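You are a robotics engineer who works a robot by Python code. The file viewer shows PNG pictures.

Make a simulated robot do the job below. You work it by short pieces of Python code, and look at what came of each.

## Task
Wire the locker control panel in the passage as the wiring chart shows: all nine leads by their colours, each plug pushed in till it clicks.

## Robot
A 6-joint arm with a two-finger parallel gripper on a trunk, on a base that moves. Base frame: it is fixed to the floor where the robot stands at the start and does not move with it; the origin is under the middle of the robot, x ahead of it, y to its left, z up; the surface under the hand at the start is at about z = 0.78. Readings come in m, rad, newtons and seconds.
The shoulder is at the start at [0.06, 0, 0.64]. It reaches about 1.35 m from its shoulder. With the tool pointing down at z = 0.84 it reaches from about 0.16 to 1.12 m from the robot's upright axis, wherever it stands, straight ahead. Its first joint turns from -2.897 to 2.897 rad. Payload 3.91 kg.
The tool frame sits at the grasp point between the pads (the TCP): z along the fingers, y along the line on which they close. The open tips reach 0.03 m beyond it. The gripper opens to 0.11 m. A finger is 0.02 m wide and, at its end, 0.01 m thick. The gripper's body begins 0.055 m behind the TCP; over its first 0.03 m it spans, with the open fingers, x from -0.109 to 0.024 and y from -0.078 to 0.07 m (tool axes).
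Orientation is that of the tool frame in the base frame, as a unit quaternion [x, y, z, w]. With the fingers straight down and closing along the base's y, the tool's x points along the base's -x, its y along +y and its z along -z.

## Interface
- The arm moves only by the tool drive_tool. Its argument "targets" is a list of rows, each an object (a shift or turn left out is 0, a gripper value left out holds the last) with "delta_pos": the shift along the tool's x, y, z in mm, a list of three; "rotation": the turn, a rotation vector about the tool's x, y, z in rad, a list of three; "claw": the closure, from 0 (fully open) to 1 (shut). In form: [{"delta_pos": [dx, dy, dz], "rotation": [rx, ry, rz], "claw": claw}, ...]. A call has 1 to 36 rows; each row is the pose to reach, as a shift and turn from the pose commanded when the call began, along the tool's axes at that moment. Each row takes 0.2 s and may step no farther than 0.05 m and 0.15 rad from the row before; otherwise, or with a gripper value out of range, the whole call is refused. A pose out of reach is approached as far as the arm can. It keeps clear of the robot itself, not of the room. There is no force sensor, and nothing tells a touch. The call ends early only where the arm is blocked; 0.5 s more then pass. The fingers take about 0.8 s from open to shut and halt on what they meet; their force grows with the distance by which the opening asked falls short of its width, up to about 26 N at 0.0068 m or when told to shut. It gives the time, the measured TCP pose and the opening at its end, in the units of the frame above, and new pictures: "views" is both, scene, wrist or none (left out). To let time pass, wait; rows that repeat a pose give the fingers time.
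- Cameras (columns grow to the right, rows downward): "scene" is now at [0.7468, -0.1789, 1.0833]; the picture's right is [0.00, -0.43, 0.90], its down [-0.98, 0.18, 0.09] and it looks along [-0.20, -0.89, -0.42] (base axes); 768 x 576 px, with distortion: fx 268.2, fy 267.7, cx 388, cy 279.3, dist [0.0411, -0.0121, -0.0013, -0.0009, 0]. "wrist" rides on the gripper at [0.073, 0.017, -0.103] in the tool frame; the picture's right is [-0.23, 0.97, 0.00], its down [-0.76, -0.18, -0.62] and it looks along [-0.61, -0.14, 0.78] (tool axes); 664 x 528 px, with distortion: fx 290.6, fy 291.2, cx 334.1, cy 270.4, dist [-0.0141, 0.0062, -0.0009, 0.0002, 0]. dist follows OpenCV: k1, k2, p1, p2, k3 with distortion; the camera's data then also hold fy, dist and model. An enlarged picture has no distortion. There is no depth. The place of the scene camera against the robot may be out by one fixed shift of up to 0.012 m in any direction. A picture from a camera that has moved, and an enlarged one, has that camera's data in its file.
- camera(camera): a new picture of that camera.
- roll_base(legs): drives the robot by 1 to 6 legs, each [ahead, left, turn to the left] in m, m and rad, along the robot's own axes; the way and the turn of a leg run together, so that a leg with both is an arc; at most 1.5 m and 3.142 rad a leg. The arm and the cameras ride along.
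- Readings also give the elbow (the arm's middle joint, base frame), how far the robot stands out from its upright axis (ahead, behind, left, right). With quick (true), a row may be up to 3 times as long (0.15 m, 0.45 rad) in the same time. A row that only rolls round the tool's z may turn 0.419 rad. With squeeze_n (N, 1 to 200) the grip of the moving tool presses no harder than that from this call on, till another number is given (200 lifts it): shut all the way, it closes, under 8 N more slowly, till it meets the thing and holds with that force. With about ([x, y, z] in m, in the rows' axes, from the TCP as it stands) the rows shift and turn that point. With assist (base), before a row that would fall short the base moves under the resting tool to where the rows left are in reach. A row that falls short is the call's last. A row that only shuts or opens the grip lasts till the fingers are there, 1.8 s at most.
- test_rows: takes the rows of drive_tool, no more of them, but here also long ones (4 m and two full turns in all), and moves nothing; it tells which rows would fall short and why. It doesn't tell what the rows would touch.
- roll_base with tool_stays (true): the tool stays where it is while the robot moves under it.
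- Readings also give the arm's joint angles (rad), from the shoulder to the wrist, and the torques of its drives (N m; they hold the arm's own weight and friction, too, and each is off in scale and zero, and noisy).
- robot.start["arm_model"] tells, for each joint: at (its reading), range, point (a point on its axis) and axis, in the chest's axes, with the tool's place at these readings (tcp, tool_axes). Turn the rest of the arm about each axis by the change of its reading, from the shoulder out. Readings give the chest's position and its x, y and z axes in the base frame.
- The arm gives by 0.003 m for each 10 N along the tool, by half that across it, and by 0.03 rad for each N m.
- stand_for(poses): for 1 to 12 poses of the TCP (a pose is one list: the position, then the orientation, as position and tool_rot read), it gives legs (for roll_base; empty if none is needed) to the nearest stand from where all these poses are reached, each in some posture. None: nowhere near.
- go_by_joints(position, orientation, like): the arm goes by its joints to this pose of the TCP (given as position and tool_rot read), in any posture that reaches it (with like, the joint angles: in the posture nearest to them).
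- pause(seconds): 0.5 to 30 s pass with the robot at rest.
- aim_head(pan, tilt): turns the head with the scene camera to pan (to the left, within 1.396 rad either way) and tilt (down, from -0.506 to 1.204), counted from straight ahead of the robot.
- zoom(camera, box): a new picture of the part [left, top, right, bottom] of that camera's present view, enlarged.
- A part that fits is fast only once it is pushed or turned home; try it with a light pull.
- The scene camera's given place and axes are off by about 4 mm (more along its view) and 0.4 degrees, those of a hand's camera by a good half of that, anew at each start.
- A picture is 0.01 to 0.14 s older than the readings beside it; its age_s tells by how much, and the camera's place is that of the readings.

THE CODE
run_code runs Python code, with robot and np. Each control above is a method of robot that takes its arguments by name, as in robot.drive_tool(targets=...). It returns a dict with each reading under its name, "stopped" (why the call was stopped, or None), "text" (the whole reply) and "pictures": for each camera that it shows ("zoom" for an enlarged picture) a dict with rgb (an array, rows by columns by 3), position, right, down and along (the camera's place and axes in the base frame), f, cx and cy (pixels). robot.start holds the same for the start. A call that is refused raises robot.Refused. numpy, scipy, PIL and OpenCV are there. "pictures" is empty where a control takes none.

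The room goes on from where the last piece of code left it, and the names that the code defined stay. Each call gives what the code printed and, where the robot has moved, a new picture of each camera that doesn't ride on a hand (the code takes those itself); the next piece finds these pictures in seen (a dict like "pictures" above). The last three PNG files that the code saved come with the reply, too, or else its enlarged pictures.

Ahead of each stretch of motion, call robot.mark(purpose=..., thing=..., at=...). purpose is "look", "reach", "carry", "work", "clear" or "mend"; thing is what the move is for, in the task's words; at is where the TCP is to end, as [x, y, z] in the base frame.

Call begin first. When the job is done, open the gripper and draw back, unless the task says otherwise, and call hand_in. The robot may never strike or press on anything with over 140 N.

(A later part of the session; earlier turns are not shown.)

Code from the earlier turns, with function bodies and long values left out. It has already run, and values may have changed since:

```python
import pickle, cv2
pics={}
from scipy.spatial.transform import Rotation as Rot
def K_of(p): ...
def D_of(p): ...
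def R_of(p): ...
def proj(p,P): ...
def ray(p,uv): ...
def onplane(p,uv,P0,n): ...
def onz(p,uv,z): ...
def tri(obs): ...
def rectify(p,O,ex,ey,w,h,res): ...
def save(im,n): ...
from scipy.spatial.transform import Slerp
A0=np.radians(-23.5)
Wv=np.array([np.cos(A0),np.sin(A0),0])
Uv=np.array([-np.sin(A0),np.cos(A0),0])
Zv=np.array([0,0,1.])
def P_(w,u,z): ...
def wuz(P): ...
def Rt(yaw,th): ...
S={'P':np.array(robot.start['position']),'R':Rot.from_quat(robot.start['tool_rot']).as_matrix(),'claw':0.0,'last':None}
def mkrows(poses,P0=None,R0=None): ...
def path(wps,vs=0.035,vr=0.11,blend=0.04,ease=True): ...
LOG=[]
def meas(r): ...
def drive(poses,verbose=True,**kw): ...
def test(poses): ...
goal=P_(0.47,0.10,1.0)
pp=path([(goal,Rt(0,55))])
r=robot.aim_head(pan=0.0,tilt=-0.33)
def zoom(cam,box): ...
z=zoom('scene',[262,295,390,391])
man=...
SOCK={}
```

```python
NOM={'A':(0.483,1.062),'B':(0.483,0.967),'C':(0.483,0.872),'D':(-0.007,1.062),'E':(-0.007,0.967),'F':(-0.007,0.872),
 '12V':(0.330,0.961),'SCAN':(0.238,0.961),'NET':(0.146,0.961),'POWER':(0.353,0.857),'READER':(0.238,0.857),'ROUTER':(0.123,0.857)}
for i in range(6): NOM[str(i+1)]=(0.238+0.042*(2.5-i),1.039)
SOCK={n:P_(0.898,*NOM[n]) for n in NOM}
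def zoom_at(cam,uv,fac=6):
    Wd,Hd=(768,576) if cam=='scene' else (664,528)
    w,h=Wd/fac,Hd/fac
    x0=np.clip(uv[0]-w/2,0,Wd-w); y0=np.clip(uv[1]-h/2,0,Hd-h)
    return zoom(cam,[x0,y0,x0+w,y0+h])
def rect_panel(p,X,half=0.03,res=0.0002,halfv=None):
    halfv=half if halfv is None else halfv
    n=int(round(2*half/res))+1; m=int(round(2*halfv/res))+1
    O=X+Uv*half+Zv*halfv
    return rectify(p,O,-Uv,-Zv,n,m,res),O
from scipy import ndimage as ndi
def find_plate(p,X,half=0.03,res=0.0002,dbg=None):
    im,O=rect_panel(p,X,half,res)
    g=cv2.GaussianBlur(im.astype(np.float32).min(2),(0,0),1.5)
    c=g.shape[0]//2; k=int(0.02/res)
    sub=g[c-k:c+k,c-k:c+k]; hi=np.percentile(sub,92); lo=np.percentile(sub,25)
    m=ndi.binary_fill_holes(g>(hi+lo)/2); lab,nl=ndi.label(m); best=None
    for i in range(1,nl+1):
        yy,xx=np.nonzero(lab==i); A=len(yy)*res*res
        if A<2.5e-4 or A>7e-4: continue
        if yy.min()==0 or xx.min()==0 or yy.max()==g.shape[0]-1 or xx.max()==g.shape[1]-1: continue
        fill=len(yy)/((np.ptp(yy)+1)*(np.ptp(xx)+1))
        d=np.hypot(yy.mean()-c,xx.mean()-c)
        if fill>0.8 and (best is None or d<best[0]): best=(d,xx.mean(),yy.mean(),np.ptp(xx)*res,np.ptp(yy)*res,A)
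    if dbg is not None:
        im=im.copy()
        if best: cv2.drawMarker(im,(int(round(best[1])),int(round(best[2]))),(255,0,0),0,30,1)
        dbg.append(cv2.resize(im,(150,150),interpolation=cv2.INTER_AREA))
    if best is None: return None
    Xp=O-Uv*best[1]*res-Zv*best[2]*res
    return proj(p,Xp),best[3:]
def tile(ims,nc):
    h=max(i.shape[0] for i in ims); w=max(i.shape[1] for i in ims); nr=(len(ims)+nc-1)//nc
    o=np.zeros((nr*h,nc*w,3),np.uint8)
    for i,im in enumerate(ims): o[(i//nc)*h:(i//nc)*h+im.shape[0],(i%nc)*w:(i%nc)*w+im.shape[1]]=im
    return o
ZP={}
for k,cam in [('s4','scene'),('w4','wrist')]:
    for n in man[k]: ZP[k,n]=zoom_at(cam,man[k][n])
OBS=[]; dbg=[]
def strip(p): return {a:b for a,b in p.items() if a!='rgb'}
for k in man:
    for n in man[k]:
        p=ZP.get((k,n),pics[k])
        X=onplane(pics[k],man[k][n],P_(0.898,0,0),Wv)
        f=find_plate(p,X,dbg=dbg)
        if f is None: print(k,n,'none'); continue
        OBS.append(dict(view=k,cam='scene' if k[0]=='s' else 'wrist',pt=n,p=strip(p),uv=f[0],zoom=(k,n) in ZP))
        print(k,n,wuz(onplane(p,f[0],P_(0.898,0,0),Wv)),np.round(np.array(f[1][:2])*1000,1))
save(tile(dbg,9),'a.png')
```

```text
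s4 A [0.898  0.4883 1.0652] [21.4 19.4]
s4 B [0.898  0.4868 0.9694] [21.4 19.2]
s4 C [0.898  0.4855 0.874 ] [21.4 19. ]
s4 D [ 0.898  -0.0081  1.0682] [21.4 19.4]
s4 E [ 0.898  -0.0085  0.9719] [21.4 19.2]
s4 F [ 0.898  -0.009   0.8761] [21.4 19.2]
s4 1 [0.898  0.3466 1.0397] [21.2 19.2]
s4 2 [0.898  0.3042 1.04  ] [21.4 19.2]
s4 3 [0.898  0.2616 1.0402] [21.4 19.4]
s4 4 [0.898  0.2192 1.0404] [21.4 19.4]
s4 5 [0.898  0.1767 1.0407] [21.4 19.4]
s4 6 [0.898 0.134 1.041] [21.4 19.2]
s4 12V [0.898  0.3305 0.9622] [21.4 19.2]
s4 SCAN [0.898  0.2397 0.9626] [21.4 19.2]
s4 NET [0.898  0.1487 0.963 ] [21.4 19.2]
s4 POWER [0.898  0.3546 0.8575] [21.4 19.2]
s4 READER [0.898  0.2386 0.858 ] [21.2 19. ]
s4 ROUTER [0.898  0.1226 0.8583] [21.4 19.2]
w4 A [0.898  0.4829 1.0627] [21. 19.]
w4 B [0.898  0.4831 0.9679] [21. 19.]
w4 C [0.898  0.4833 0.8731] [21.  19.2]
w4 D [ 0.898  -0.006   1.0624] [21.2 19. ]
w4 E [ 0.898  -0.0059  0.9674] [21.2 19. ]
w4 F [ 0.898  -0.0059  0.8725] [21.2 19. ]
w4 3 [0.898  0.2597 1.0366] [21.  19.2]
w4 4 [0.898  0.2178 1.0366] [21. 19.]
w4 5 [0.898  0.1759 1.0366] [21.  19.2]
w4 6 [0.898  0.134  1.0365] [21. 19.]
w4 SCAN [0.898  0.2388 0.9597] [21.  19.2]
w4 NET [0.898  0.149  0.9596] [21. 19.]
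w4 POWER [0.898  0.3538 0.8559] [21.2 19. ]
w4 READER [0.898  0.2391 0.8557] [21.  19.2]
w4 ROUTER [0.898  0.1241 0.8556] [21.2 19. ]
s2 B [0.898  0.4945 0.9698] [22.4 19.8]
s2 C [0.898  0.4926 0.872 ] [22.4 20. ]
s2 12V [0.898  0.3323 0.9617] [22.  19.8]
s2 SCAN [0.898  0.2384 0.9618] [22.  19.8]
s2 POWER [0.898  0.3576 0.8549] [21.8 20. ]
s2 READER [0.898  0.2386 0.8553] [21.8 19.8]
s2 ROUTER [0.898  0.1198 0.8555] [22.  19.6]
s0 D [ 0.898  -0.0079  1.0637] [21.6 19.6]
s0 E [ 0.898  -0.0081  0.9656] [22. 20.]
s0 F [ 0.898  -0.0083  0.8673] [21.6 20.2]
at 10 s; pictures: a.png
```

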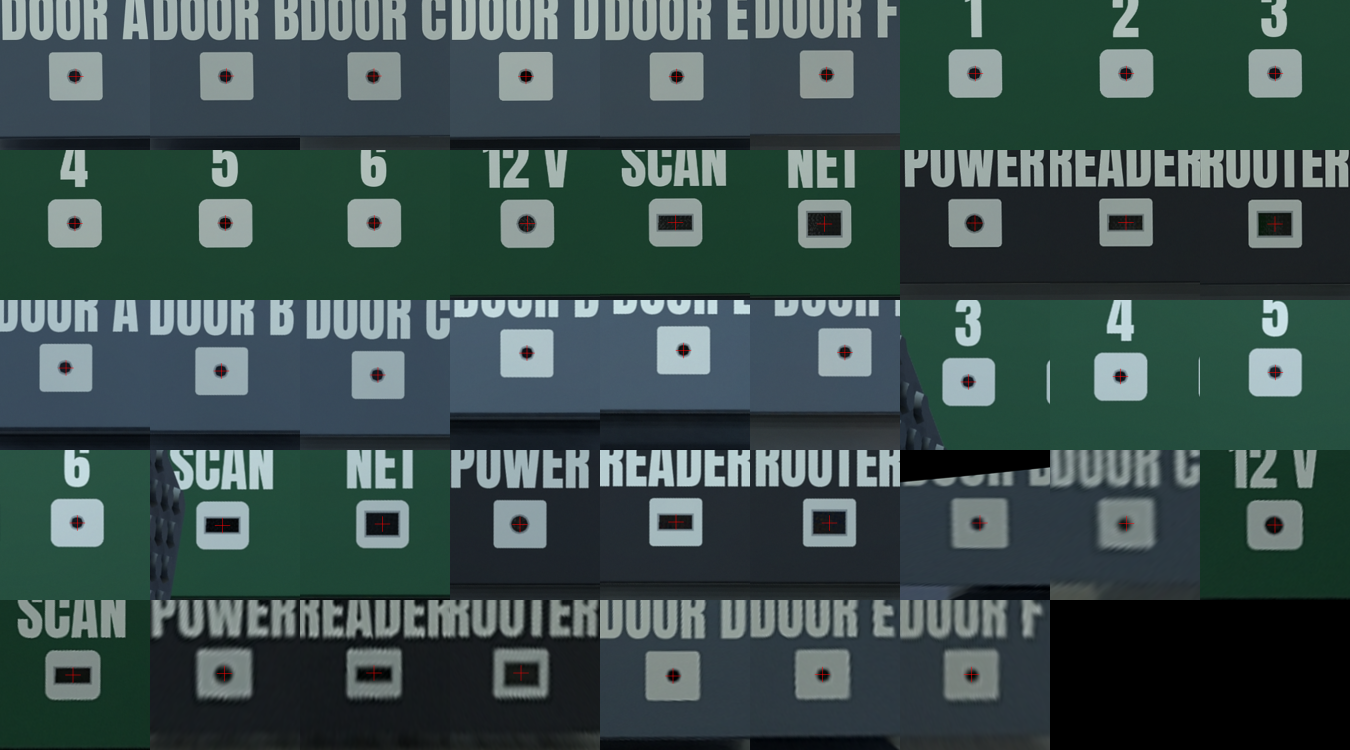

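```python
from scipy.optimize import least_squares
CAL={'scene':np.zeros(12),'wrist':np.zeros(12)}
def fixp(p,cam,c=None,Rtool=None):
    "corrected camera: c = shift in camera axes, turn in camera axes, shift in base axes, shift in tool axes"
    c=CAL[cam] if c is None else c
    R=R_of(p); q=dict(p)
    q['position']=np.asarray(p['position'])+R@c[:3]+c[6:9]
    Rtool=p.get('Rtool') if Rtool is None else Rtool
    if Rtool is not None: q['position']=q['position']+Rtool@c[9:12]
    R2=R@Rot.from_rotvec(c[3:6]).as_matrix()
    q['right'],q['down'],q['along']=R2.T
    return q
def layout(g):
    "g: yaw offset, w, u0, z0, then z of rows"
    a=A0+g[0]; W_=np.array([np.cos(a),np.sin(a),0]); U_=np.array([-np.sin(a),np.cos(a),0])
    C=P_(g[1],g[2],0); L={}
    def put(n,du,z): L[n]=C+du*U_+z*Zv
    for i,(l,r_) in enumerate(['CF','BE','AD']):
        put(l,0.245,g[3]+0.095*i); put(r_,-0.245,g[3]+0.095*i)
    for i in range(6): put(str(i+1),0.042*(2.5-i),g[4])
    for n,du in [('12V',0.09),('SCAN',0),('NET',-0.09)]: put(n,du,g[5])
    for n,du in [('POWER',0.115),('READER',0),('ROUTER',-0.115)]: put(n,du,g[6])
    return L
R_start=Rot.from_quat(robot.start['tool_rot']).as_matrix(); R_4=meas(S['last'])[1]
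for o in OBS: o['p']['Rtool']=R_4 if o['view'][1]=='4' else R_start
for k in pics: pics[k]['Rtool']=R_4 if (k[1]=='4' or k[0]=='z') else R_start
def res(x):
    L=layout(x[:7]); cs={'scene':x[7:19],'wrist':np.r_[x[19:25],np.zeros(6)]}; out=[]
    for o in OBS:
        q=fixp(o['p'],o['cam'],cs[o['cam']]); e=(proj(q,L[o['pt']])-o['uv'])/q['f']
        out+=list(e/(0.0003 if o['zoom'] else 0.001))
    out+=list(x[7:10]/0.004)+list(x[10:13]/0.007)+list(x[13:19]/0.006)+list(x[19:22]/0.0025)+list(x[22:25]/0.004)
    return np.array(out)
x0=np.r_[0,0.898,0.2386,0.8725,1.0366,0.9596,0.8557,np.zeros(18)]
sol=least_squares(res,x0,x_scale=0.001); x=sol.x
sd=np.sqrt(np.diag(np.linalg.inv(sol.jac.T@sol.jac)))
print(x[:7],sd[:7]);print('scene',x[7:19]*1000,'\n',sd[7:19]*1000);print('wrist',x[19:25]*1000,sd[19:25]*1000)
rr=res(x)
for i,o in enumerate(OBS): print(o['view'],o['pt'],np.round(rr[2*i:2*i+2],1),end='; ')
CAL['scene']=x[7:19].copy(); CAL['wrist']=np.r_[x[19:25],np.zeros(6)]; G=x[:7].copy(); SOCK=layout(G)
def topview(p,z=0.785,w1=0.95,u1=0.70,wd=1.15,ht=0.52,res=0.001):
    return rectify(p,P_(w1,u1,z),-Uv,-Wv,int(wd/res),int(ht/res),res)
acc=np.zeros((520,1150,3),np.uint8)
for k in ['s4','s0','s3','s2','s1']:
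    t=topview(fixp(pics[k],'scene')); m=ndi.binary_erosion(t.sum(2)>0,iterations=3); acc[m]=t[m]
for u in np.arange(-0.4,0.71,0.1): cv2.putText(acc,'%.1f'%u,(int((0.7-u)*1000)-10,12),0,0.4,(255,255,255)); cv2.line(acc,(int((0.7-u)*1000),14),(int((0.7-u)*1000),22),(255,255,255))
for w in np.arange(0.5,0.91,0.1): cv2.putText(acc,'%.1f'%w,(2,int((0.95-w)*1000)+4),0,0.4,(255,255,255))
save(acc,'a.png')
```

```text
[-0.0041  0.8982  0.238   0.8739  1.0379  0.9609  0.8569] [0.0005 0.0023 0.0024 0.0024 0.0024 0.0024 0.0024]
scene [ 0.4918  2.7982  2.0277 -7.979  -1.3044  6.5843  4.0159 -0.8455 -1.0875 -2.6568 -1.2748 -0.7509] 
 [1.1505 1.8876 0.297  0.5501 0.4191 0.229  2.42   4.1657 2.7261 1.8093 4.1262 1.6933]
wrist [-0.1917  0.2625 -0.6615 -2.4602 -1.0626 -0.567 ] [2.3871 2.3136 2.3167 1.1736 0.8157 0.3142]
s4 A [-0.1  0.2]; s4 B [-0.1 -0. ]; s4 C [ 0.3 -0.2]; s4 D [ 0. -0.]; s4 E [-0.3  0. ]; s4 F [-0.5  0.2]; s4 1 [-0.5 -0.2]; s4 2 [ 0.2 -0.1]; s4 3 [-0.4 -0.1]; s4 4 [ 0.  -0.3]; s4 5 [ 0.4 -0.1]; s4 6 [0.1 0.1]; s4 12V [-0.5  0.1]; s4 SCAN [0.2 0.3]; s4 NET [ 0.2 -0.1]; s4 POWER [ 0.3 -0.1]; s4 READER [-0.1  0.6]; s4 ROUTER [ 0.2 -0.5]; w4 A [-0.  -0.5]; w4 B [0.2 0.4]; w4 C [0.1 0.2]; w4 D [-0.1  0.2]; w4 E [-0.1  0.5]; w4 F [-0.1 -0.3]; w4 3 [ 0.3 -0. ]; w4 4 [-0.  -0.3]; w4 5 [-0.3 -0.6]; w4 6 [-0.2  0.1]; w4 SCAN [ 0.3 -0.2]; w4 NET [-0.   0.1]; w4 POWER [-0.1  0.1]; w4 READER [-0.3  0.3]; w4 ROUTER [0.4 0. ]; s2 B [ 0.1 -0.2]; s2 C [0.5 0.4]; s2 12V [-0.2 -0.2]; s2 SCAN [-0.4 -0.2]; s2 POWER [0.7 0.5]; s2 READER [0.4 0.4]; s2 ROUTER [0.2 0.2]; s0 D [-0.2 -0.4]; s0 E [0.1 0.1]; s0 F [0.3 0.4];
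at 10 s; pictures: a.png
```

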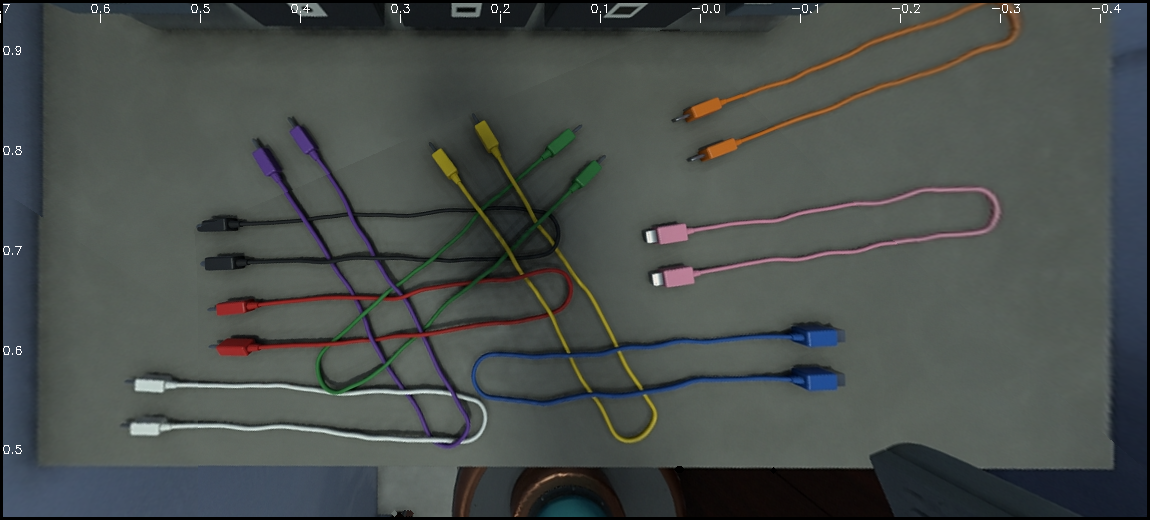

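```python
A0+=G[0]; Wv=np.array([np.cos(A0),np.sin(A0),0]); Uv=np.array([-np.sin(A0),np.cos(A0),0])
c=wuz(SOCK['SCAN']); G=np.r_[0,c[0],c[1],G[3:]]; SOCK=layout(G); print(G,np.degrees(A0))
im=pics['s1']['rgb'][30:440,130:500].astype(float)
im=np.clip(255*(im/255)**0.7*1.15,0,255).astype(np.uint8)
save(cv2.resize(im,None,fx=3,fy=3,interpolation=cv2.INTER_CUBIC),'a.png')
z=zoom('wrist',[270,0,470,120]); save(np.clip(255*(z['rgb']/255)**0.75,0,255).astype(np.uint8)[::-1,::-1],'b.png')
z=zoom('wrist',[30,15,150,110]); save(np.clip(255*(z['rgb']/255)**0.75,0,255).astype(np.uint8)[::-1,::-1],'c.png')
```

```text
[0.     0.8973 0.2417 0.8739 1.0379 0.9609 0.8569] -23.734068060809356
at 10 s; pictures: a.png, b.png, c.png
```

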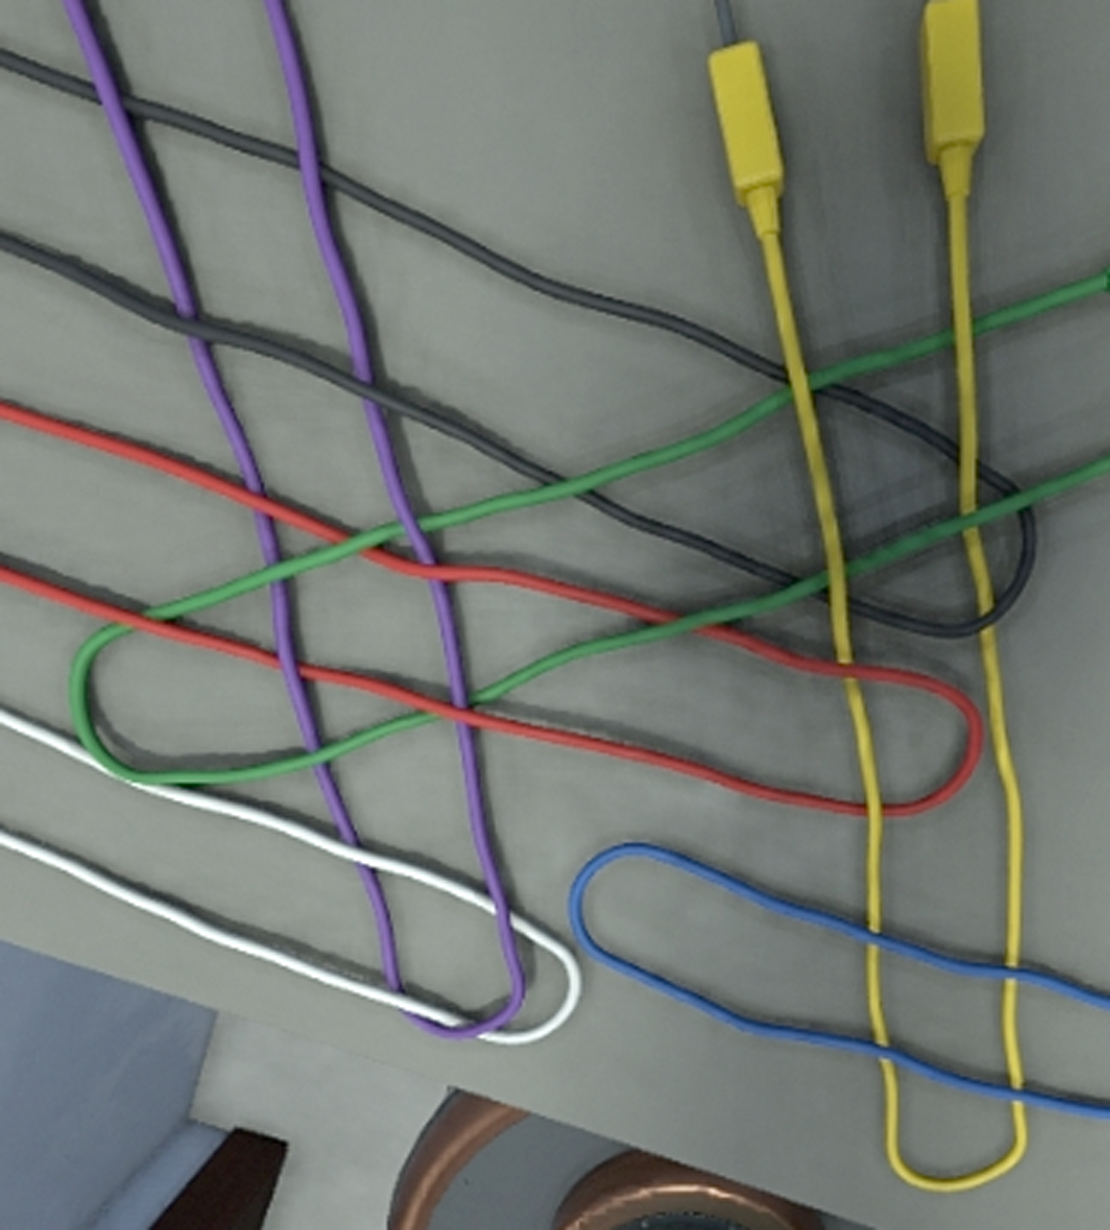

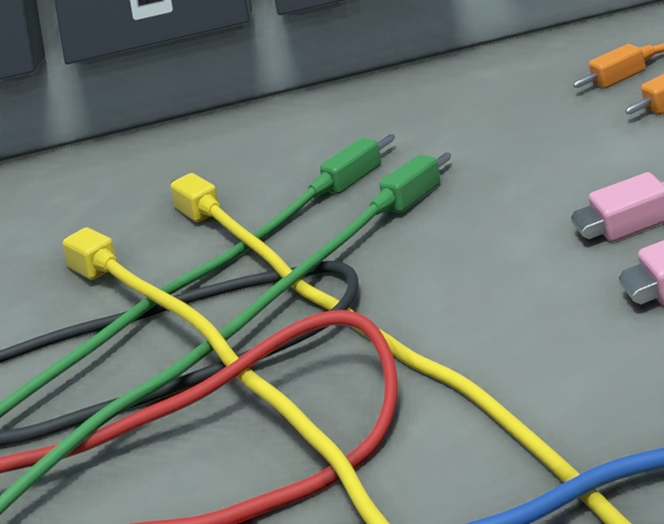

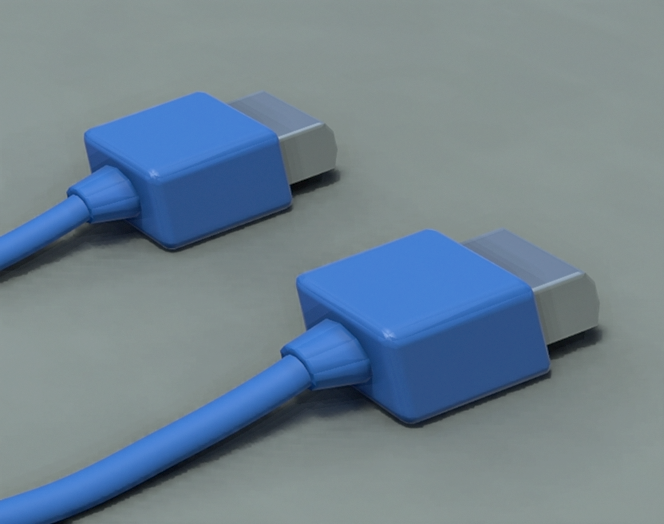

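```python
AM=robot.start['arm_model']; JI=[0,1,3,4,5,6]
CH=np.array([0.0615,-0.0003,0.639])
def fk(q,full=False):
    R=np.eye(3); t=np.zeros(3); pts=[]; axs=[]
    for i in JI:
        a=np.array(AM['axis'][i]); a=a/np.linalg.norm(a); p=np.array(AM['point'][i])
        pts.append(R@p+t+CH); axs.append(R@a)
        Ri=Rot.from_rotvec(a*(q[i]-AM['at'][i])).as_matrix()
        t=R@(p-Ri@p)+t; R=R@Ri
    P=R@np.array(AM['tcp'])+t+CH; Rr=R@np.array(AM['tool_axes']).T
    return (P,Rr,np.array(pts),np.array(axs)) if full else (P,Rr)
def jac(q):
    P,R,pts,axs=fk(q,True); return np.r_[np.cross(axs,P-pts).T,axs.T]
def ik(P,R,q):
    q=np.array(q,float)
    for _ in range(60):
        p,r=fk(q); e=np.r_[P-p,Rot.from_matrix(R@r.T).as_rotvec()]
        if np.abs(e).max()<1e-5: break
        J=jac(q); dq=J.T@np.linalg.solve(J@J.T+1e-5*np.eye(6),e); dq*=min(1,0.3/np.abs(dq).max()); q[JI]+=dq
    return q
def jpath(poses,show=True):
    q=np.array(S['last']['joint angles']); Q=[]
    for P,R,c in poses: q=ik(P,R,q); Q.append(q)
    Q=np.array(Q); rg=np.array(AM['range'])
    marg=np.minimum(Q-rg[:,0],rg[:,1]-Q)[:,JI].min(0); step=np.abs(np.diff(np.r_[[S['last']['joint angles']],Q],axis=0))[:,JI].max(0)
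    if show: print('rows',len(Q),'end q',np.round(Q[-1][JI],2),'margin',np.round(marg,2),'max step',np.round(step,2),'min|q6|',np.round(np.abs(Q[:,5]).min(),2))
    return Q
print(fk(S['last']['joint angles'])[0],S['last']['position'])
for nm,w,u,z,yaw in [('K1',0.725,0.48,0.788,92),('W2',0.522,0.556,0.788,90),('B2',0.57,-0.12,0.788,-90),('O2',0.80,-0.02,0.788,112),('PK',0.673,0.02,0.788,95),('G',0.81,0.14,0.788,-45),('Y',0.79,0.25,0.788,30),('A',0.88,0.487,1.064,0),('F',0.88,0,0.874,0),('POWER',0.88,0.357,0.857,0)]:
    R=Rt(yaw,46); P=P_(w,u,z)-R[:,2]*0.025
    print(nm,end=' '); Q=jpath(path([(P,R)])); f=fk(Q[-1],True); print('    elbow',wuz(f[2][2]),'wrist',wuz(f[2][4]))
ims=[]
for nm,w,u in [('K1',0.725,0.48),('P',0.80,0.42),('Y',0.80,0.235),('G',0.795,0.125),('O',0.82,-0.01),('PK',0.695,0.025)]:
    uv=proj(fixp(pics['s4'],'scene'),P_(w,u,0.786)); z=zoom_at('scene',uv,5); z['Rtool']=R_4; ZP['s4',nm]=z
    ims.append(cv2.resize(np.clip(255*(z['rgb']/255)**0.75,0,255).astype(np.uint8),(512,384),interpolation=cv2.INTER_AREA))
save(tile(ims,3),'a.png')
```

```text
[ 0.4682 -0.0967  1.0013] [0.4706, -0.0971, 1.0004]
K1 rows 16 end q [ 0.01  0.34  1.76  0.96  0.96 -1.75] margin [2.75 0.91 0.25 1.82 1.05 1.25] max step [0.01 0.07 0.07 0.26 0.07 0.32] min|q6| 0.33
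    elbow [0.2751 0.1188 1.1837] wrist [0.7307 0.3146 0.9478]
W2 rows 16 end q [-0.25  0.13  2.06  1.06  0.71 -1.66] margin [2.61 0.89 0.22 1.79 1.3  1.34] max step [0.04 0.06 0.05 0.21 0.06 0.26] min|q6| 0.32
    elbow [0.1474 0.0974 1.2224] wrist [0.5219 0.3905 0.9478]
B2 rows 16 end q [ 0.37  0.    2.2  -0.89  1.18  2.08] margin [2.49 0.89 0.22 1.85 0.83 0.93] max step [0.03 0.05 0.02 0.13 0.05 0.19] min|q6| 0.54
    elbow [0.1009 0.0253 1.2325] wrist [0.57   0.0454 0.9478]
O2 rows 20 end q [ 0.65  0.49  1.53  0.62  1.65 -2.32] margin [2.18 0.9  0.25 1.83 0.36 0.69] max step [0.1  0.06 0.07 0.38 0.09 0.47] min|q6| 0.41
    elbow [ 0.3629 -0.0521  1.1424] wrist [ 0.8619 -0.1734  0.9478]
PK rows 17 end q [ 0.67  0.22  1.94  0.76  1.39 -2.22] margin [2.18 0.89 0.23 1.84 0.61 0.79] max step [0.09 0.06 0.05 0.37 0.09 0.46] min|q6| 0.42
    elbow [ 0.2203 -0.0212  1.209 ] wrist [ 0.6873 -0.1448  0.9478]
G rows 13 end q [ 0.06  0.26  1.88 -0.99  0.89  1.75] margin [2.76 0.92 0.25 1.82 1.12 1.25] max step [0.02 0.07 0.06 0.13 0.04 0.18] min|q6| 0.53
    elbow [0.2358 0.0901 1.2021] wrist [0.693  0.257  0.9478]
Y rows 13 end q [ 0.18  0.15  2.03  0.84  0.28 -1.02] margin [2.69 0.91 0.25 2.02 1.51 1.98] max step [0.01 0.06 0.04 0.18 0.06 0.21] min|q6| 0.22
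    elbow [0.1829 0.0548 1.2195] wrist [0.6467 0.1673 0.9477]
A rows 18 end q [-0.2   0.38  1.19 -0.53  0.95  0.79] margin [2.67 0.91 0.27 2.18 1.06 2.09] max step [0.05 0.06 0.09 0.06 0.04 0.08] min|q6| 0.54
    elbow [0.2666 0.1731 1.1748] wrist [0.7146 0.487  1.2238]
F rows 14 end q [ 0.45  0.17  1.83  0.07  0.34 -0.09] margin [2.41 0.91 0.26 2.39 1.51 2.43] max step [0.05 0.06 0.05 0.06 0.05 0.08] min|q6| 0.31
    elbow [0.1971 0.0182 1.2169] wrist [0.7145 0.     1.0337]
POWER rows 16 end q [-0.05  0.3   1.68 -0.7   0.52  0.97] margin [2.77 0.92 0.26 2.07 1.48 1.97] max step [0.03 0.07 0.06 0.06 0.01 0.08] min|q6| 0.47
    elbow [0.25   0.1227 1.1925] wrist [0.7146 0.357  1.0168]
at 10 s; pictures: a.png
```

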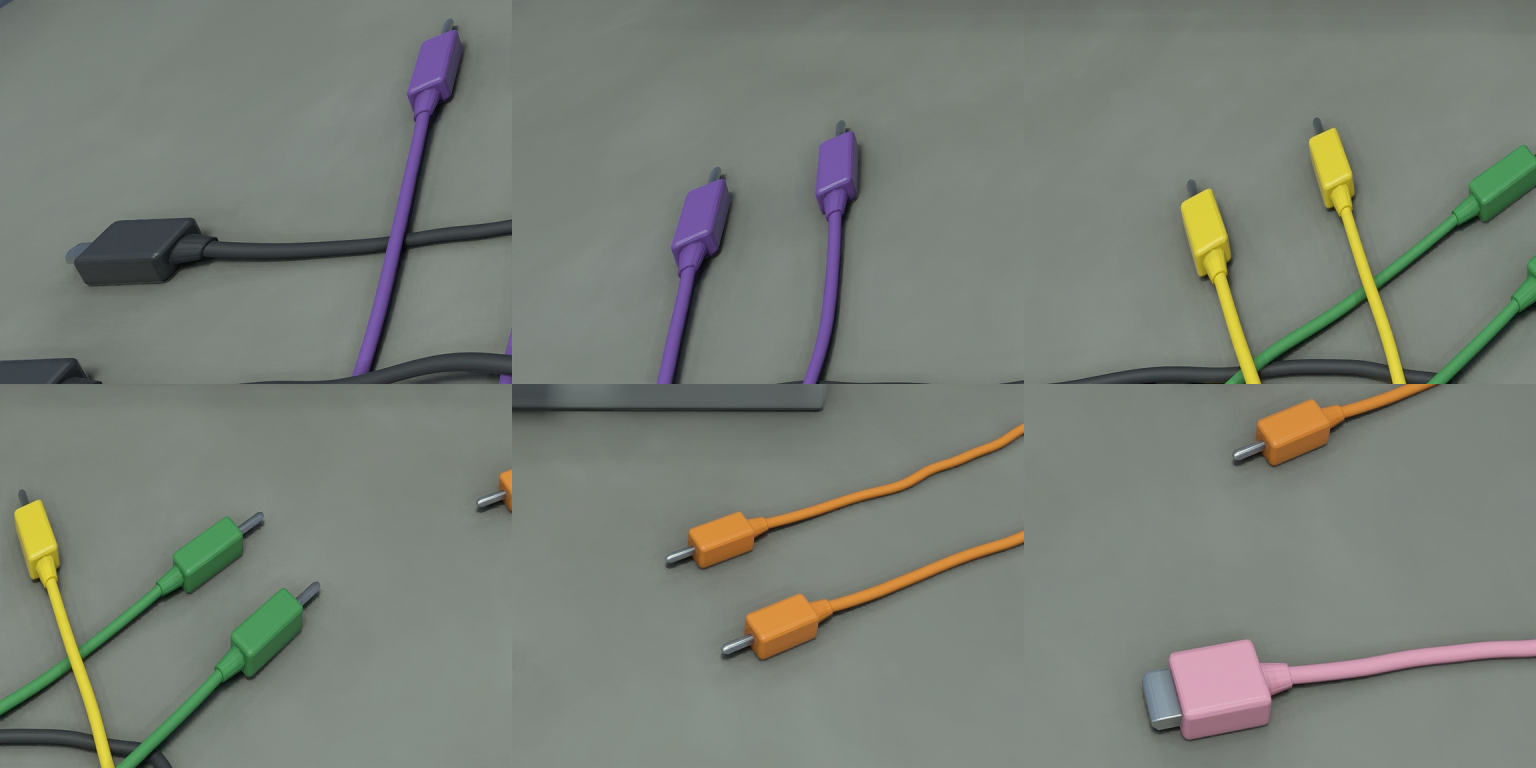

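```python
from scipy.spatial import ConvexHull
DIM={'jack':dict(L=0.026,W=0.014,H=0.012,pl=0.014,pw=0.0035,ph=0.0035,rl=0.010,rr=0.0012,round=True),
     'dc':dict(L=0.028,W=0.014,H=0.012,pl=0.010,pw=0.0055,ph=0.0055,rl=0.010,rr=0.0012,round=True),
     'usb':dict(L=0.028,W=0.018,H=0.012,pl=0.012,pw=0.012,ph=0.0045,rl=0.010,rr=0.0012,round=False),
     'net':dict(L=0.026,W=0.018,H=0.014,pl=0.012,pw=0.012,ph=0.008,rl=0.010,rr=0.0012,round=False)}
TYPE={'black':'dc','pink':'usb','blue':'net'}
def typ(col): return TYPE.get(col,'jack')
def fib(n):
    i=np.arange(n)+0.5; ph=np.arccos(1-2*i/n); th=np.pi*(1+5**.5)*i
    return np.c_[np.cos(th)*np.sin(ph),np.sin(th)*np.sin(ph),np.cos(ph)]
SPH=np.r_[fib(150),np.eye(3),-np.eye(3)]
def parts(d):
    r=d['rr']; c=np.array([[x,y,z] for x in(-d['L']+r,-r) for y in(-d['W']/2+r,d['W']/2-r) for z in(-d['H']/2+r,d['H']/2-r)])
    body=(c[:,None]+r*SPH[None]).reshape(-1,3)
    a=np.linspace(0,2*np.pi,32,endpoint=False); ring=np.c_[0*a,np.cos(a),np.sin(a)]
    if d['round']:
        pr=d['pw']/2; ch=d.get('ch',0.001)
        pin=np.r_[ring*pr,ring*pr+[d['pl']-ch,0,0],ring*max(pr-ch*0.8,1e-4)+[d['pl'],0,0]]
    else:
        ch=d.get('ch',0.001); sq=np.array([[0,y,z] for y in(-1,1) for z in(-1,1)],float); h=np.array([0,d['pw']/2,d['ph']/2])
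        pin=np.r_[sq*h,sq*h+[d['pl']-ch,0,0],sq*(h-[0,ch*0.8,ch*0.8])+[d['pl'],0,0]]
    rel=np.r_[ring*0.0042+[-d['L'],0,0],ring*0.003+[-d['L']-d['rl'],0,0],ring*0.0025+[-d['L']-d['rl']-0.012,0,0]]
    return [body,pin,rel]
def lab_of(p,sig):
    key=('lab',sig)
    if key not in p:
        g=(255*(p['rgb']/255.)**0.8).astype(np.float32)/255
        p[key]=cv2.GaussianBlur(cv2.cvtColor(g,cv2.COLOR_RGB2Lab),(0,0),sig)
    return p[key]
def contour_samples(p,X,R,d,use=(0,1),step=4):
    ps=parts(d); uv=[proj(p,X+q@R.T) for q in ps]; hs=[ConvexHull(u).vertices for u in uv]
    polys=[u[h].astype(np.float32) for u,h in zip(uv,hs)]; out=[]
    for k in use:
        h=hs[k]; P2=uv[k][h]; seg=np.roll(P2,-1,0)-P2; ln=np.linalg.norm(seg,axis=1); cum=np.r_[0,np.cumsum(ln)]
        for s in np.arange(step/2,cum[-1],step):
            i=np.searchsorted(cum,s)-1; t=(s-cum[i])/ln[i]; pt=P2[i]+t*seg[i]; n=np.array([seg[i,1],-seg[i,0]])/ln[i]
            if any(cv2.pointPolygonTest(polys[j],(float(pt[0]),float(pt[1])),True)>-2 for j in range(3) if j!=k and not (k==0 and j==1 and (p['position']-X)@R[:,0]<0)): continue
            if not(4<pt[0]<p['rgb'].shape[1]-5 and 4<pt[1]<p['rgb'].shape[0]-5): continue
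            if 'mask' in p and p['mask'][int(pt[1]),int(pt[0])]: continue
            out.append((k,h[i],h[(i+1)%len(h)],t,pt[0],pt[1],n[0],n[1]))
    return np.array(out)
def edge_search(p,sm,rng,col,sig=1.0):
    lab=lab_of(p,sig); s=np.arange(-rng,rng+0.01,0.5)
    xy=sm[:,None,4:6]+s[None,:,None]*sm[:,None,6:8]
    pr=cv2.remap(lab,xy[...,0].astype(np.float32),xy[...,1].astype(np.float32),cv2.INTER_LINEAR,borderMode=cv2.BORDER_REPLICATE)
    g=np.gradient(pr,axis=1)*2
    wl=np.where((sm[:,0]==1)|(col in('black','white')),1.0,0.25)[:,None]
    m=np.sqrt((wl*g[...,0])**2+g[...,1]**2+g[...,2]**2)
    sc=m*np.exp(-0.5*(s/(0.8*rng))**2); j=np.clip(sc.argmax(1),1,len(s)-2); ii=np.arange(len(sm))
    a,b,c=m[ii,j-1],m[ii,j],m[ii,j+1]; off=np.clip(0.5*(a-c)/np.minimum(a-2*b+c,-1e-6),-1,1)
    return s[j]+0.5*off,b
def fit_plug(views,X,R,d,col,free='xyzYPR',dims=(),rngs=(0.003,0.002,0.001,0.0006,0.0004),prior=None,use=(0,1),verbose=True):
    "free: x,y,z shifts (plug axes), Y yaw, P pitch, R roll"
    d=dict(d); X=X.copy(); R=R.copy(); ix=['xyzRPY'.index(c) for c in free]; X0,R0=X.copy(),R.copy()
    def app(x):
        v=np.zeros(6); v[ix]=x[:len(ix)]; dd=dict(d)
        for k,val in zip(dims,x[len(ix):]): dd[k]=d[k]+val
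        R2=R@Rot.from_rotvec(v[3:]*30).as_matrix(); c=np.array([-d['L']/2,0,0])
        return X+R@(v[:3]+c)-R2@c,R2,dd
    for rg in rngs:
        data=[]
        for p in views:
            ppm=p['f']/max((X-p['position'])@R_of(p)[:,2],0.02)
            sm=contour_samples(p,X,R,d,use,step=max(1.5,0.0006*ppm))
            if len(sm)<5: continue
            off,st=edge_search(p,sm,max(2.0,rg*ppm),col,1.0 if ppm<6000 else 2.0)
            tgt=sm[:,4:6]+off[:,None]*sm[:,6:8]; w=np.clip(st/np.percentile(st,60),0,1)
            sg=np.hypot(0.00008,0.5/ppm)
            data.append((p,sm,tgt,w,ppm,sg))
        def f(x,raw=False):
            X2,R2,dd=app(x); ps=parts(dd); out=[]
            for p,sm,tgt,w,ppm,sg in data:
                Q=np.zeros((len(sm),3))
                for k in use:
                    m=sm[:,0]==k; t=sm[m,3:4]; Q[m]=ps[k][sm[m,1].astype(int)]*(1-t)+ps[k][sm[m,2].astype(int)]*t
                e=((proj(p,X2+Q@R2.T)-tgt)*sm[:,6:8]).sum(1)/ppm
                out.append(e if raw else w*e/(sg*max(1,rg/0.0005)))
            if raw: return out
            out.append(x/0.004)
            if prior is not None: out.append(np.r_[R0.T@(X2-X0),Rot.from_matrix(R0.T@R2).as_rotvec()]/np.asarray(prior))
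            return np.concatenate(out)
        s=least_squares(f,np.zeros(len(ix)+len(dims)),x_scale=0.001,loss='cauchy',diff_step=None,max_nfev=20)
        raw=f(s.x,True); X,R,d=app(s.x)
    if verbose: print('  med|e| mm',[round(float(np.median(np.abs(e)))*1000,3) for e in raw],'n',[len(e) for e in raw],{k:round(d[k]*1000,2) for k in dims})
    return X,R,d
def overlay(p,X,R,d,size=420,marg=0.012,extra=None):
    ps=parts(d); uv=[proj(p,X+q@R.T) for q in ps]; al=np.concatenate(uv[:2]); ppm=p['f']/((X-p['position'])@R_of(p)[:,2])
    c=(al.min(0)+al.max(0))/2; h=np.ptp(al,axis=0).max()/2+marg*ppm; k=size/(2*h)
    M=np.array([[k,0,size/2-k*c[0]],[0,k,size/2-k*c[1]]])
    im=cv2.warpAffine(np.clip(255*(p['rgb']/255)**0.7,0,255).astype(np.uint8),M,(size,size),flags=cv2.INTER_CUBIC)
    for u in uv[:2]:
        P2=u[ConvexHull(u).vertices]; P2=np.r_[P2,P2[:1]]*k+M[:,2]; cum=np.r_[0,np.cumsum(np.linalg.norm(np.diff(P2,axis=0),axis=1))]
        for s in np.arange(0,cum[-1],6):
            cv2.circle(im,(int(np.interp(s,cum,P2[:,0])*16),int(np.interp(s,cum,P2[:,1])*16)),12,(0,255,255),-1,cv2.LINE_AA,4)
    if extra is not None:
        for e in proj(p,np.array(extra).reshape(-1,3))*k+M[:,2]: cv2.circle(im,(int(e[0]*16),int(e[1]*16)),14,(255,60,60),-1,cv2.LINE_AA,4)
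    return im
def Rplug(yaw):
    return Rot.from_rotvec([0,0,A0+np.radians(yaw)]).as_matrix()
def ypr(R): return np.round(Rot.from_matrix(Rplug(0).T@R).as_euler('ZYX',degrees=True),2)
def zoom_on(cam,base,X,fac=6):
    z=zoom_at(cam,proj(fixp(base,cam),X),fac); z['Rtool']=base.get('Rtool'); z['cam']=cam; return z
def old2new(w,u,z):
    a=np.radians(-23.5); return w*np.array([np.cos(a),np.sin(a),0])+u*np.array([-np.sin(a),np.cos(a),0])+z*Zv
ims=[]; FIT={}
for nm,col,w,u,yaw in [('O2','orange',0.801,-0.019,112),('G2','green',0.776,0.113,-43),('Y1','yellow',0.787,0.256,30),('PK1','pink',0.716,0.028,96)]:
    C=old2new(w,u,0.787); d=DIM[typ(col)]; R=Rplug(yaw); X=C+R[:,0]*d['L']/2
    vs=[fixp(zoom_on('scene',pics['s4'],C),'scene'),fixp(zoom_on('wrist',pics['w4'],C),'wrist'),fixp(pics['s1'],'scene'),fixp(pics['w0'],'wrist')]
    X,R,_=fit_plug(vs,X,R,d,col,'xyzY',rngs=(0.005,0.004,0.003,0.002))
    X,R,d=fit_plug(vs,X,R,d,col,'xyzY',dims=('L','W','H','pl','pw')+(() if d['round'] else ('ph',)),rngs=(0.002,0.0015,0.001,0.0006,0.0004))
    print(nm,wuz(X),ypr(R),'bottom',X[2]-d['H']/2); FIT[nm]=(X,R,d,vs)
    ims+=[overlay(v,X,R,d,330,0.006) for v in vs]
save(tile(ims,4),'a.png')
```

```text
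med|e| mm [0.891, 0.495, 1.258, 1.304] n [160, 142, 84, 40] {}
  med|e| mm [0.11, 0.062, 0.451, 0.864] n [154, 137, 80, 38] {'L': np.float64(27.4), 'W': np.float64(11.57), 'H': np.float64(11.2), 'pl': np.float64(13.63), 'pw': np.float64(2.57)}
O2 [0.7931 0.0036 0.7873] [112.41   0.     0.  ] bottom 0.7816596397283805
  med|e| mm [1.044, 0.518, 0.936, 1.068] n [185, 151, 91, 43] {}
  med|e| mm [0.049, 0.168, 0.555, 0.503] n [173, 147, 82, 40] {'L': np.float64(26.23), 'W': np.float64(11.57), 'H': np.float64(11.19), 'pl': np.float64(13.32), 'pw': np.float64(3.47)}
G2 [0.7821 0.1099 0.7883] [-47.3   0.    0. ] bottom 0.7826829138453646
  med|e| mm [0.74, 0.527, 1.118, 1.043] n [169, 123, 109, 38] {}
  med|e| mm [0.094, 0.116, 0.266, 0.653] n [125, 97, 75, 27] {'L': np.float64(26.57), 'W': np.float64(11.73), 'H': np.float64(9.98), 'pl': np.float64(2.66), 'pw': np.float64(0.26)}
Y1 [0.7945 0.2655 0.7881] [36.38  0.    0.  ] bottom 0.7831067425411478
  med|e| mm [0.434, 0.453, 0.786, 0.774] n [198, 173, 76, 56] {}
  med|e| mm [0.032, 0.05, 0.363, 0.639] n [180, 157, 67, 50] {'L': np.float64(27.45), 'W': np.float64(16.51), 'H': np.float64(11.65), 'pl': np.float64(8.97), 'pw': np.float64(11.98), 'ph': np.float64(4.5)}
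PK1 [0.7139 0.0514 0.7871] [98.87  0.    0.  ] bottom 0.7813055546294084
at 10 s; pictures: a.png
```

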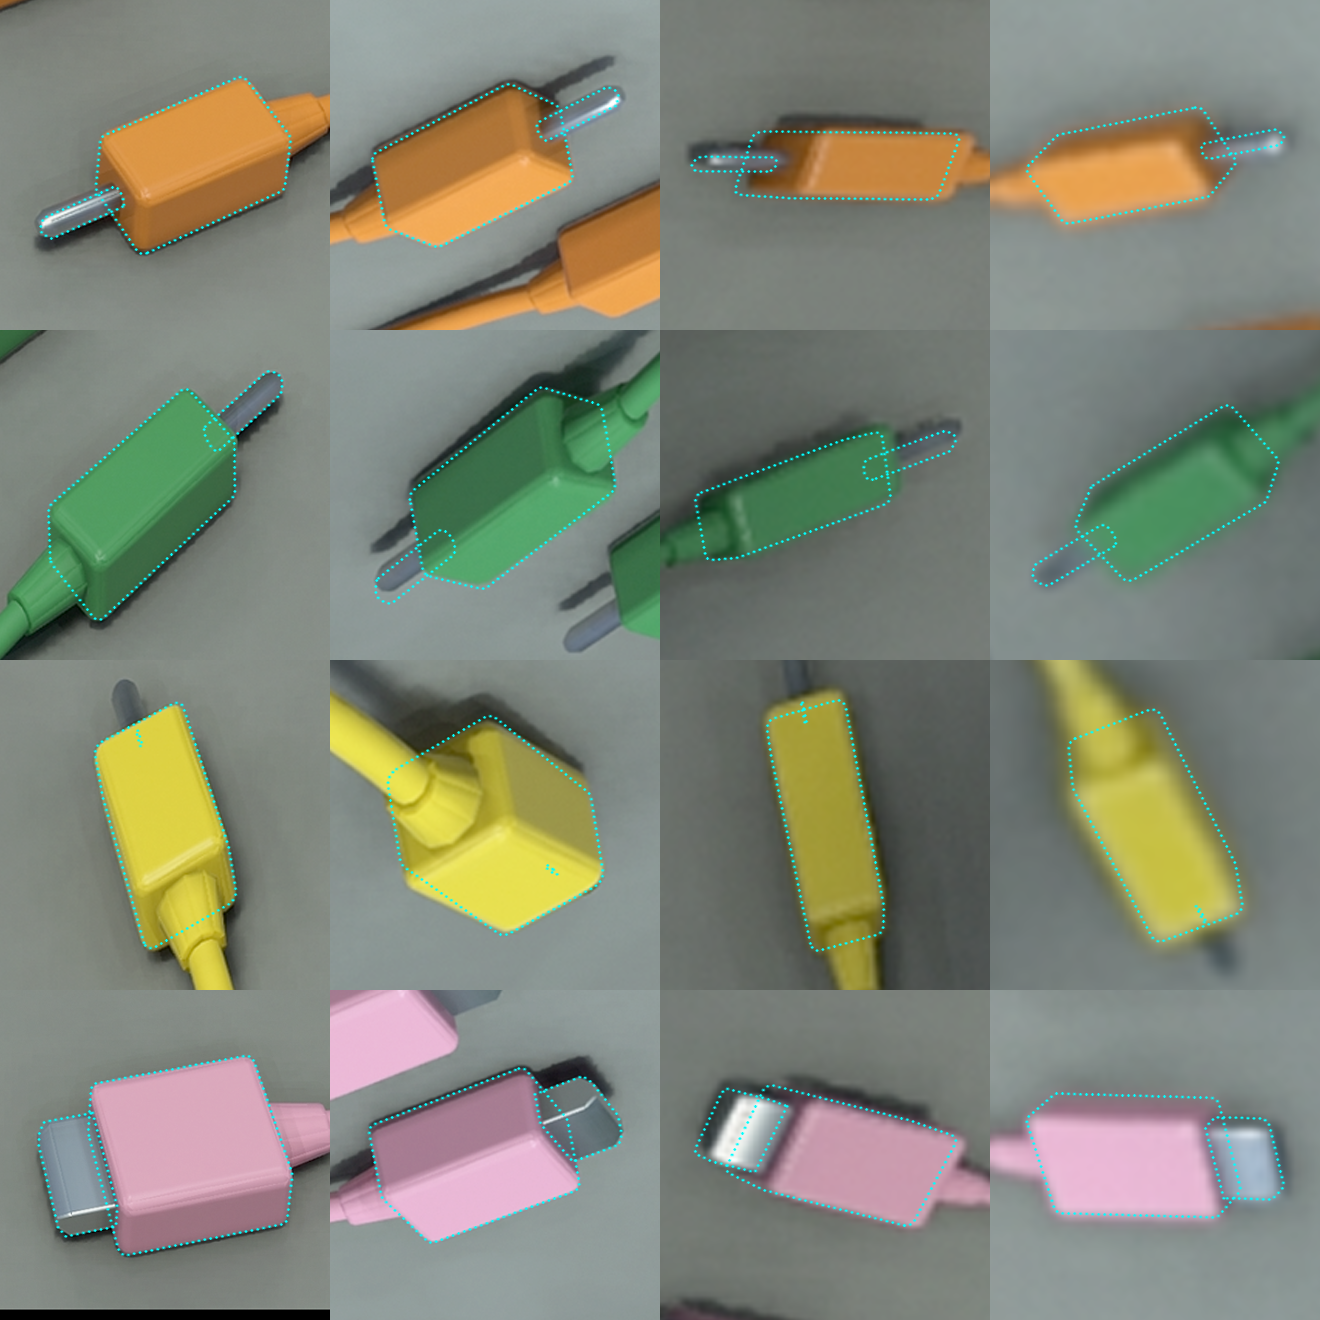

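```python
robot.mark(purpose='look',thing='the leads on the table',at=S['P'].tolist())
r=robot.aim_head(pan=0.0,tilt=0.70); print(r['text']); S['last']=r
def snap(tag=None):
    Rm=meas(S['last'])[1]; out={}
    for cam in ('scene','wrist'):
        p=robot.camera(camera=cam)['pictures'][cam]; p['Rtool']=Rm; p['cam']=cam; out[cam]=p
        if tag: pics[cam[0]+tag]=p
    S['snap']=out; S['tag']=tag
    return out
sn=snap('5'); print(strip(sn['scene'])); print(strip(sn['wrist'])); print(strip(pics['w4']))
save(sn['wrist']['rgb'],'w.png')
```

```text
t: 11.5
position: [0.4706, -0.0971, 1.0005]
tool_rot: [0.177, 0.869, -0.093, 0.452]
width: 0.11
joint angles: [0.119, -0.588, 0.0, 2.318, -0.482, 0.522, 0.592]
joint torques: [0.23, 6.32, -0.21, -21.11, -0.27, -1.02, -0.07]
elbow: [-0.2261, 0.0331, 1.1589]
robot x, y, heading: [0.0018, 0.0024, 0.002]
stands out: [0.523, 0.312, 0.305, 0.305]
chest position: [0.0614, -0.0009, 0.6392]
chest axes: [[1.0, 0.0, -0.0003], [0.0, 1.0, 0.0], [0.0003, 0.0, 1.0]]
head pan, tilt: [0.0, 0.524]
cut short: leg 1
{'position': array([ 0.4778, -0.1002,  1.0613]), 'right': array([-0.3941, -0.9191,  0.0021]), 'down': array([-0.8333,  0.3564, -0.4225]), 'along': array([ 0.3876, -0.1682, -0.9064]), 'f': 268.2, 'cx': 388.0, 'cy': 279.3, 'fy': 267.7, 'dist': array([ 0.0411, -0.0121, -0.0013, -0.0009,  0.    ]), 'model': 'radial', 'age_s': 0.033, 'Rtool': array([[-0.5285,  0.3919,  0.7531],
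       [ 0.2237,  0.92  , -0.3218],
       [-0.819 , -0.0016, -0.5739]]), 'cam': 'scene'}
{'position': array([ 0.3606, -0.0325,  1.0002]), 'right': array([0.5029, 0.8444, 0.1849]), 'down': array([-0.1386, -0.1324,  0.9815]), 'along': array([ 0.8532, -0.5191,  0.0505]), 'f': 290.6, 'cx': 334.1, 'cy': 270.4, 'fy': 291.2, 'dist': array([-0.0141,  0.0062, -0.0009,  0.0002,  0.    ]), 'model': 'radial', 'age_s': 0.026, 'Rtool': array([[-0.5285,  0.3919,  0.7531],
       [ 0.2237,  0.92  , -0.3218],
       [-0.819 , -0.0016, -0.5739]]), 'cam': 'wrist'}
{'position': array([ 0.3606, -0.0325,  1.0002]), 'right': array([0.5029, 0.8444, 0.1849]), 'down': array([-0.1386, -0.1324,  0.9815]), 'along': array([ 0.8532, -0.5191,  0.0505]), 'f': 290.6, 'cx': 334.1, 'cy': 270.4, 'fy': 291.2, 'dist': array([-0.0141,  0.0062, -0.0009,  0.0002,  0.    ]), 'model': 'radial', 'age_s': 0.027, 'Rtool': array([[-0.5285,  0.3919,  0.7531],
       [ 0.2237,  0.92  , -0.3218],
       [-0.819 , -0.0016, -0.5739]])}
at 12 s; pictures: scene, w.png
```

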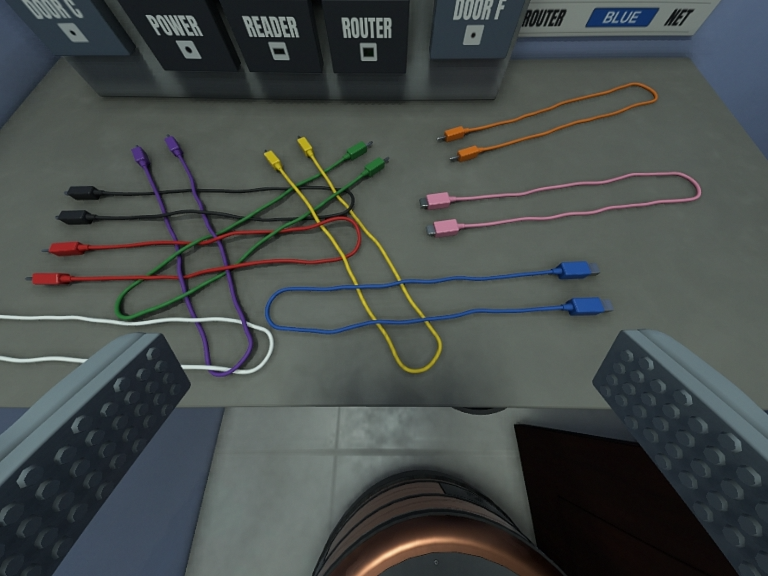

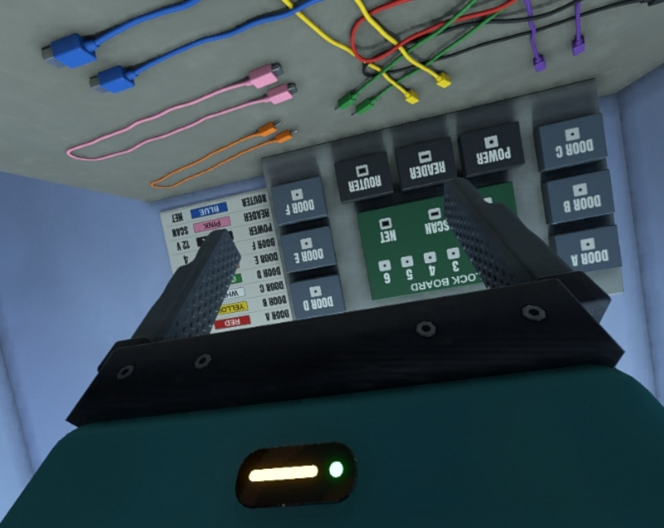

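```python
MW=np.array([0.073,0.017,-0.103])
Pm,Rm=meas(S['last'])
print('wrist cam in tool',Rm.T@(sn['wrist']['position']-Pm),'\n',Rm.T@R_of(sn['wrist']))
print('start: ',R_start.T@(pics['w0']['position']-np.array(robot.start['position'])),'\n',R_start.T@R_of(pics['w0']))
print('head cam in tool',Rm.T@(sn['scene']['position']-Pm),'\n',Rm.T@R_of(sn['scene']))
ims=[]
for cam in('scene','wrist'):
    for sy in(1,-1):
        q=fixp(sn[cam],cam); O=Pm+Rm@np.array([-0.025,0.055*sy,0.04])
        im=rectify(q,O,Rm[:,0],-Rm[:,2],334,500,0.00015); im=np.clip(255*(im/255)**0.6,0,255).astype(np.uint8)
        for x in(-0.01,0,0.01): cv2.line(im,(int((x+0.025)/0.00015),0),(int((x+0.025)/0.00015),499),(255,255,0),1)
        for z_ in(0.03,0.02,0.01,0): cv2.line(im,(0,int((0.04-z_)/0.00015)),(333,int((0.04-z_)/0.00015)),(255,255,0),1)
        ims.append(im)
save(tile(ims,4),'a.png')
def add_sockets(tag,cam,names,dbg):
    base=pics[cam[0]+tag]
    for n in names:
        uv=proj(fixp(base,cam),SOCK[n]); H_,W_=base['rgb'].shape[:2]
        if not(8<uv[0]<W_-8 and 8<uv[1]<H_-8): continue
        dist=np.linalg.norm(SOCK[n]-base['position']); z=zoom_on(cam,base,SOCK[n],float(np.clip(dist/0.035,2,6)))
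        X=onplane(z,proj(fixp(z,cam),SOCK[n]),SOCK[n],Wv)
        f=find_plate(z,X,dbg=dbg)
        if f is None or abs(f[1][0]-0.0212)>0.0012 or abs(f[1][1]-0.0192)>0.0012: print(cam,n,'none',f); continue
        OBS.append(dict(view=cam[0]+tag,cam=cam,pt=n,p={k:v for k,v in z.items() if k!='rgb'},uv=f[0],zoom=True))
        print(cam,n,'off mm',np.round(wuz(onplane(fixp(z,cam),f[0],SOCK[n],Wv)-SOCK[n])[1:]*1000,2))
dbg=[]; add_sockets('5','scene',['C','POWER','READER','ROUTER','F'],dbg)
for nm,col,w,u,yaw in [('O2','orange',0.801,-0.019,112),('G2','green',0.776,0.113,-43),('Y1','yellow',0.787,0.256,30),('PK1','pink',0.716,0.028,96),('K1','black',0.725,0.48,92),('K2','black',0.686,0.48,92),('B1','blue',0.613,-0.12,-90),('P1','purple',0.79,0.438,30),('R1','red',0.642,0.47,95)]:
    C=old2new(w,u,0.787); ZP['s5',nm]=zoom_on('scene',pics['s5'],C)
    uv=proj(fixp(pics['w5'],'wrist'),C)
    if 0<uv[0]<664 and 0<uv[1]<528: ZP['w5',nm]=zoom_on('wrist',pics['w5'],C)
save(np.clip(255*(ZP['s5','K1']['rgb']/255)**0.7,0,255).astype(np.uint8),'b.png')
```

```text
wrist cam in tool [ 0.0728  0.0163 -0.1035] 
 [[-0.2283 -0.7601 -0.6083]
 [ 0.9736 -0.1777 -0.1433]
 [ 0.0008 -0.625   0.7806]]
start:  [ 0.0725  0.0158 -0.1036] 
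 [[-0.226  -0.7607 -0.6085]
 [ 0.9741 -0.1779 -0.1394]
 [-0.0022 -0.6242  0.7812]]
head cam in tool [-0.0543 -0.0001 -0.0285] 
 [[ 0.001   0.8661  0.4998]
 [-1.      0.002  -0.0014]
 [-0.0022 -0.4998  0.8661]]
scene C off mm [1.6  1.07]
scene POWER off mm [1.05 1.08]
scene READER off mm [0.6  1.06]
scene ROUTER off mm [0.01 1.1 ]
scene F off mm [-0.61  1.12]
at 12 s; pictures: a.png, b.png
```

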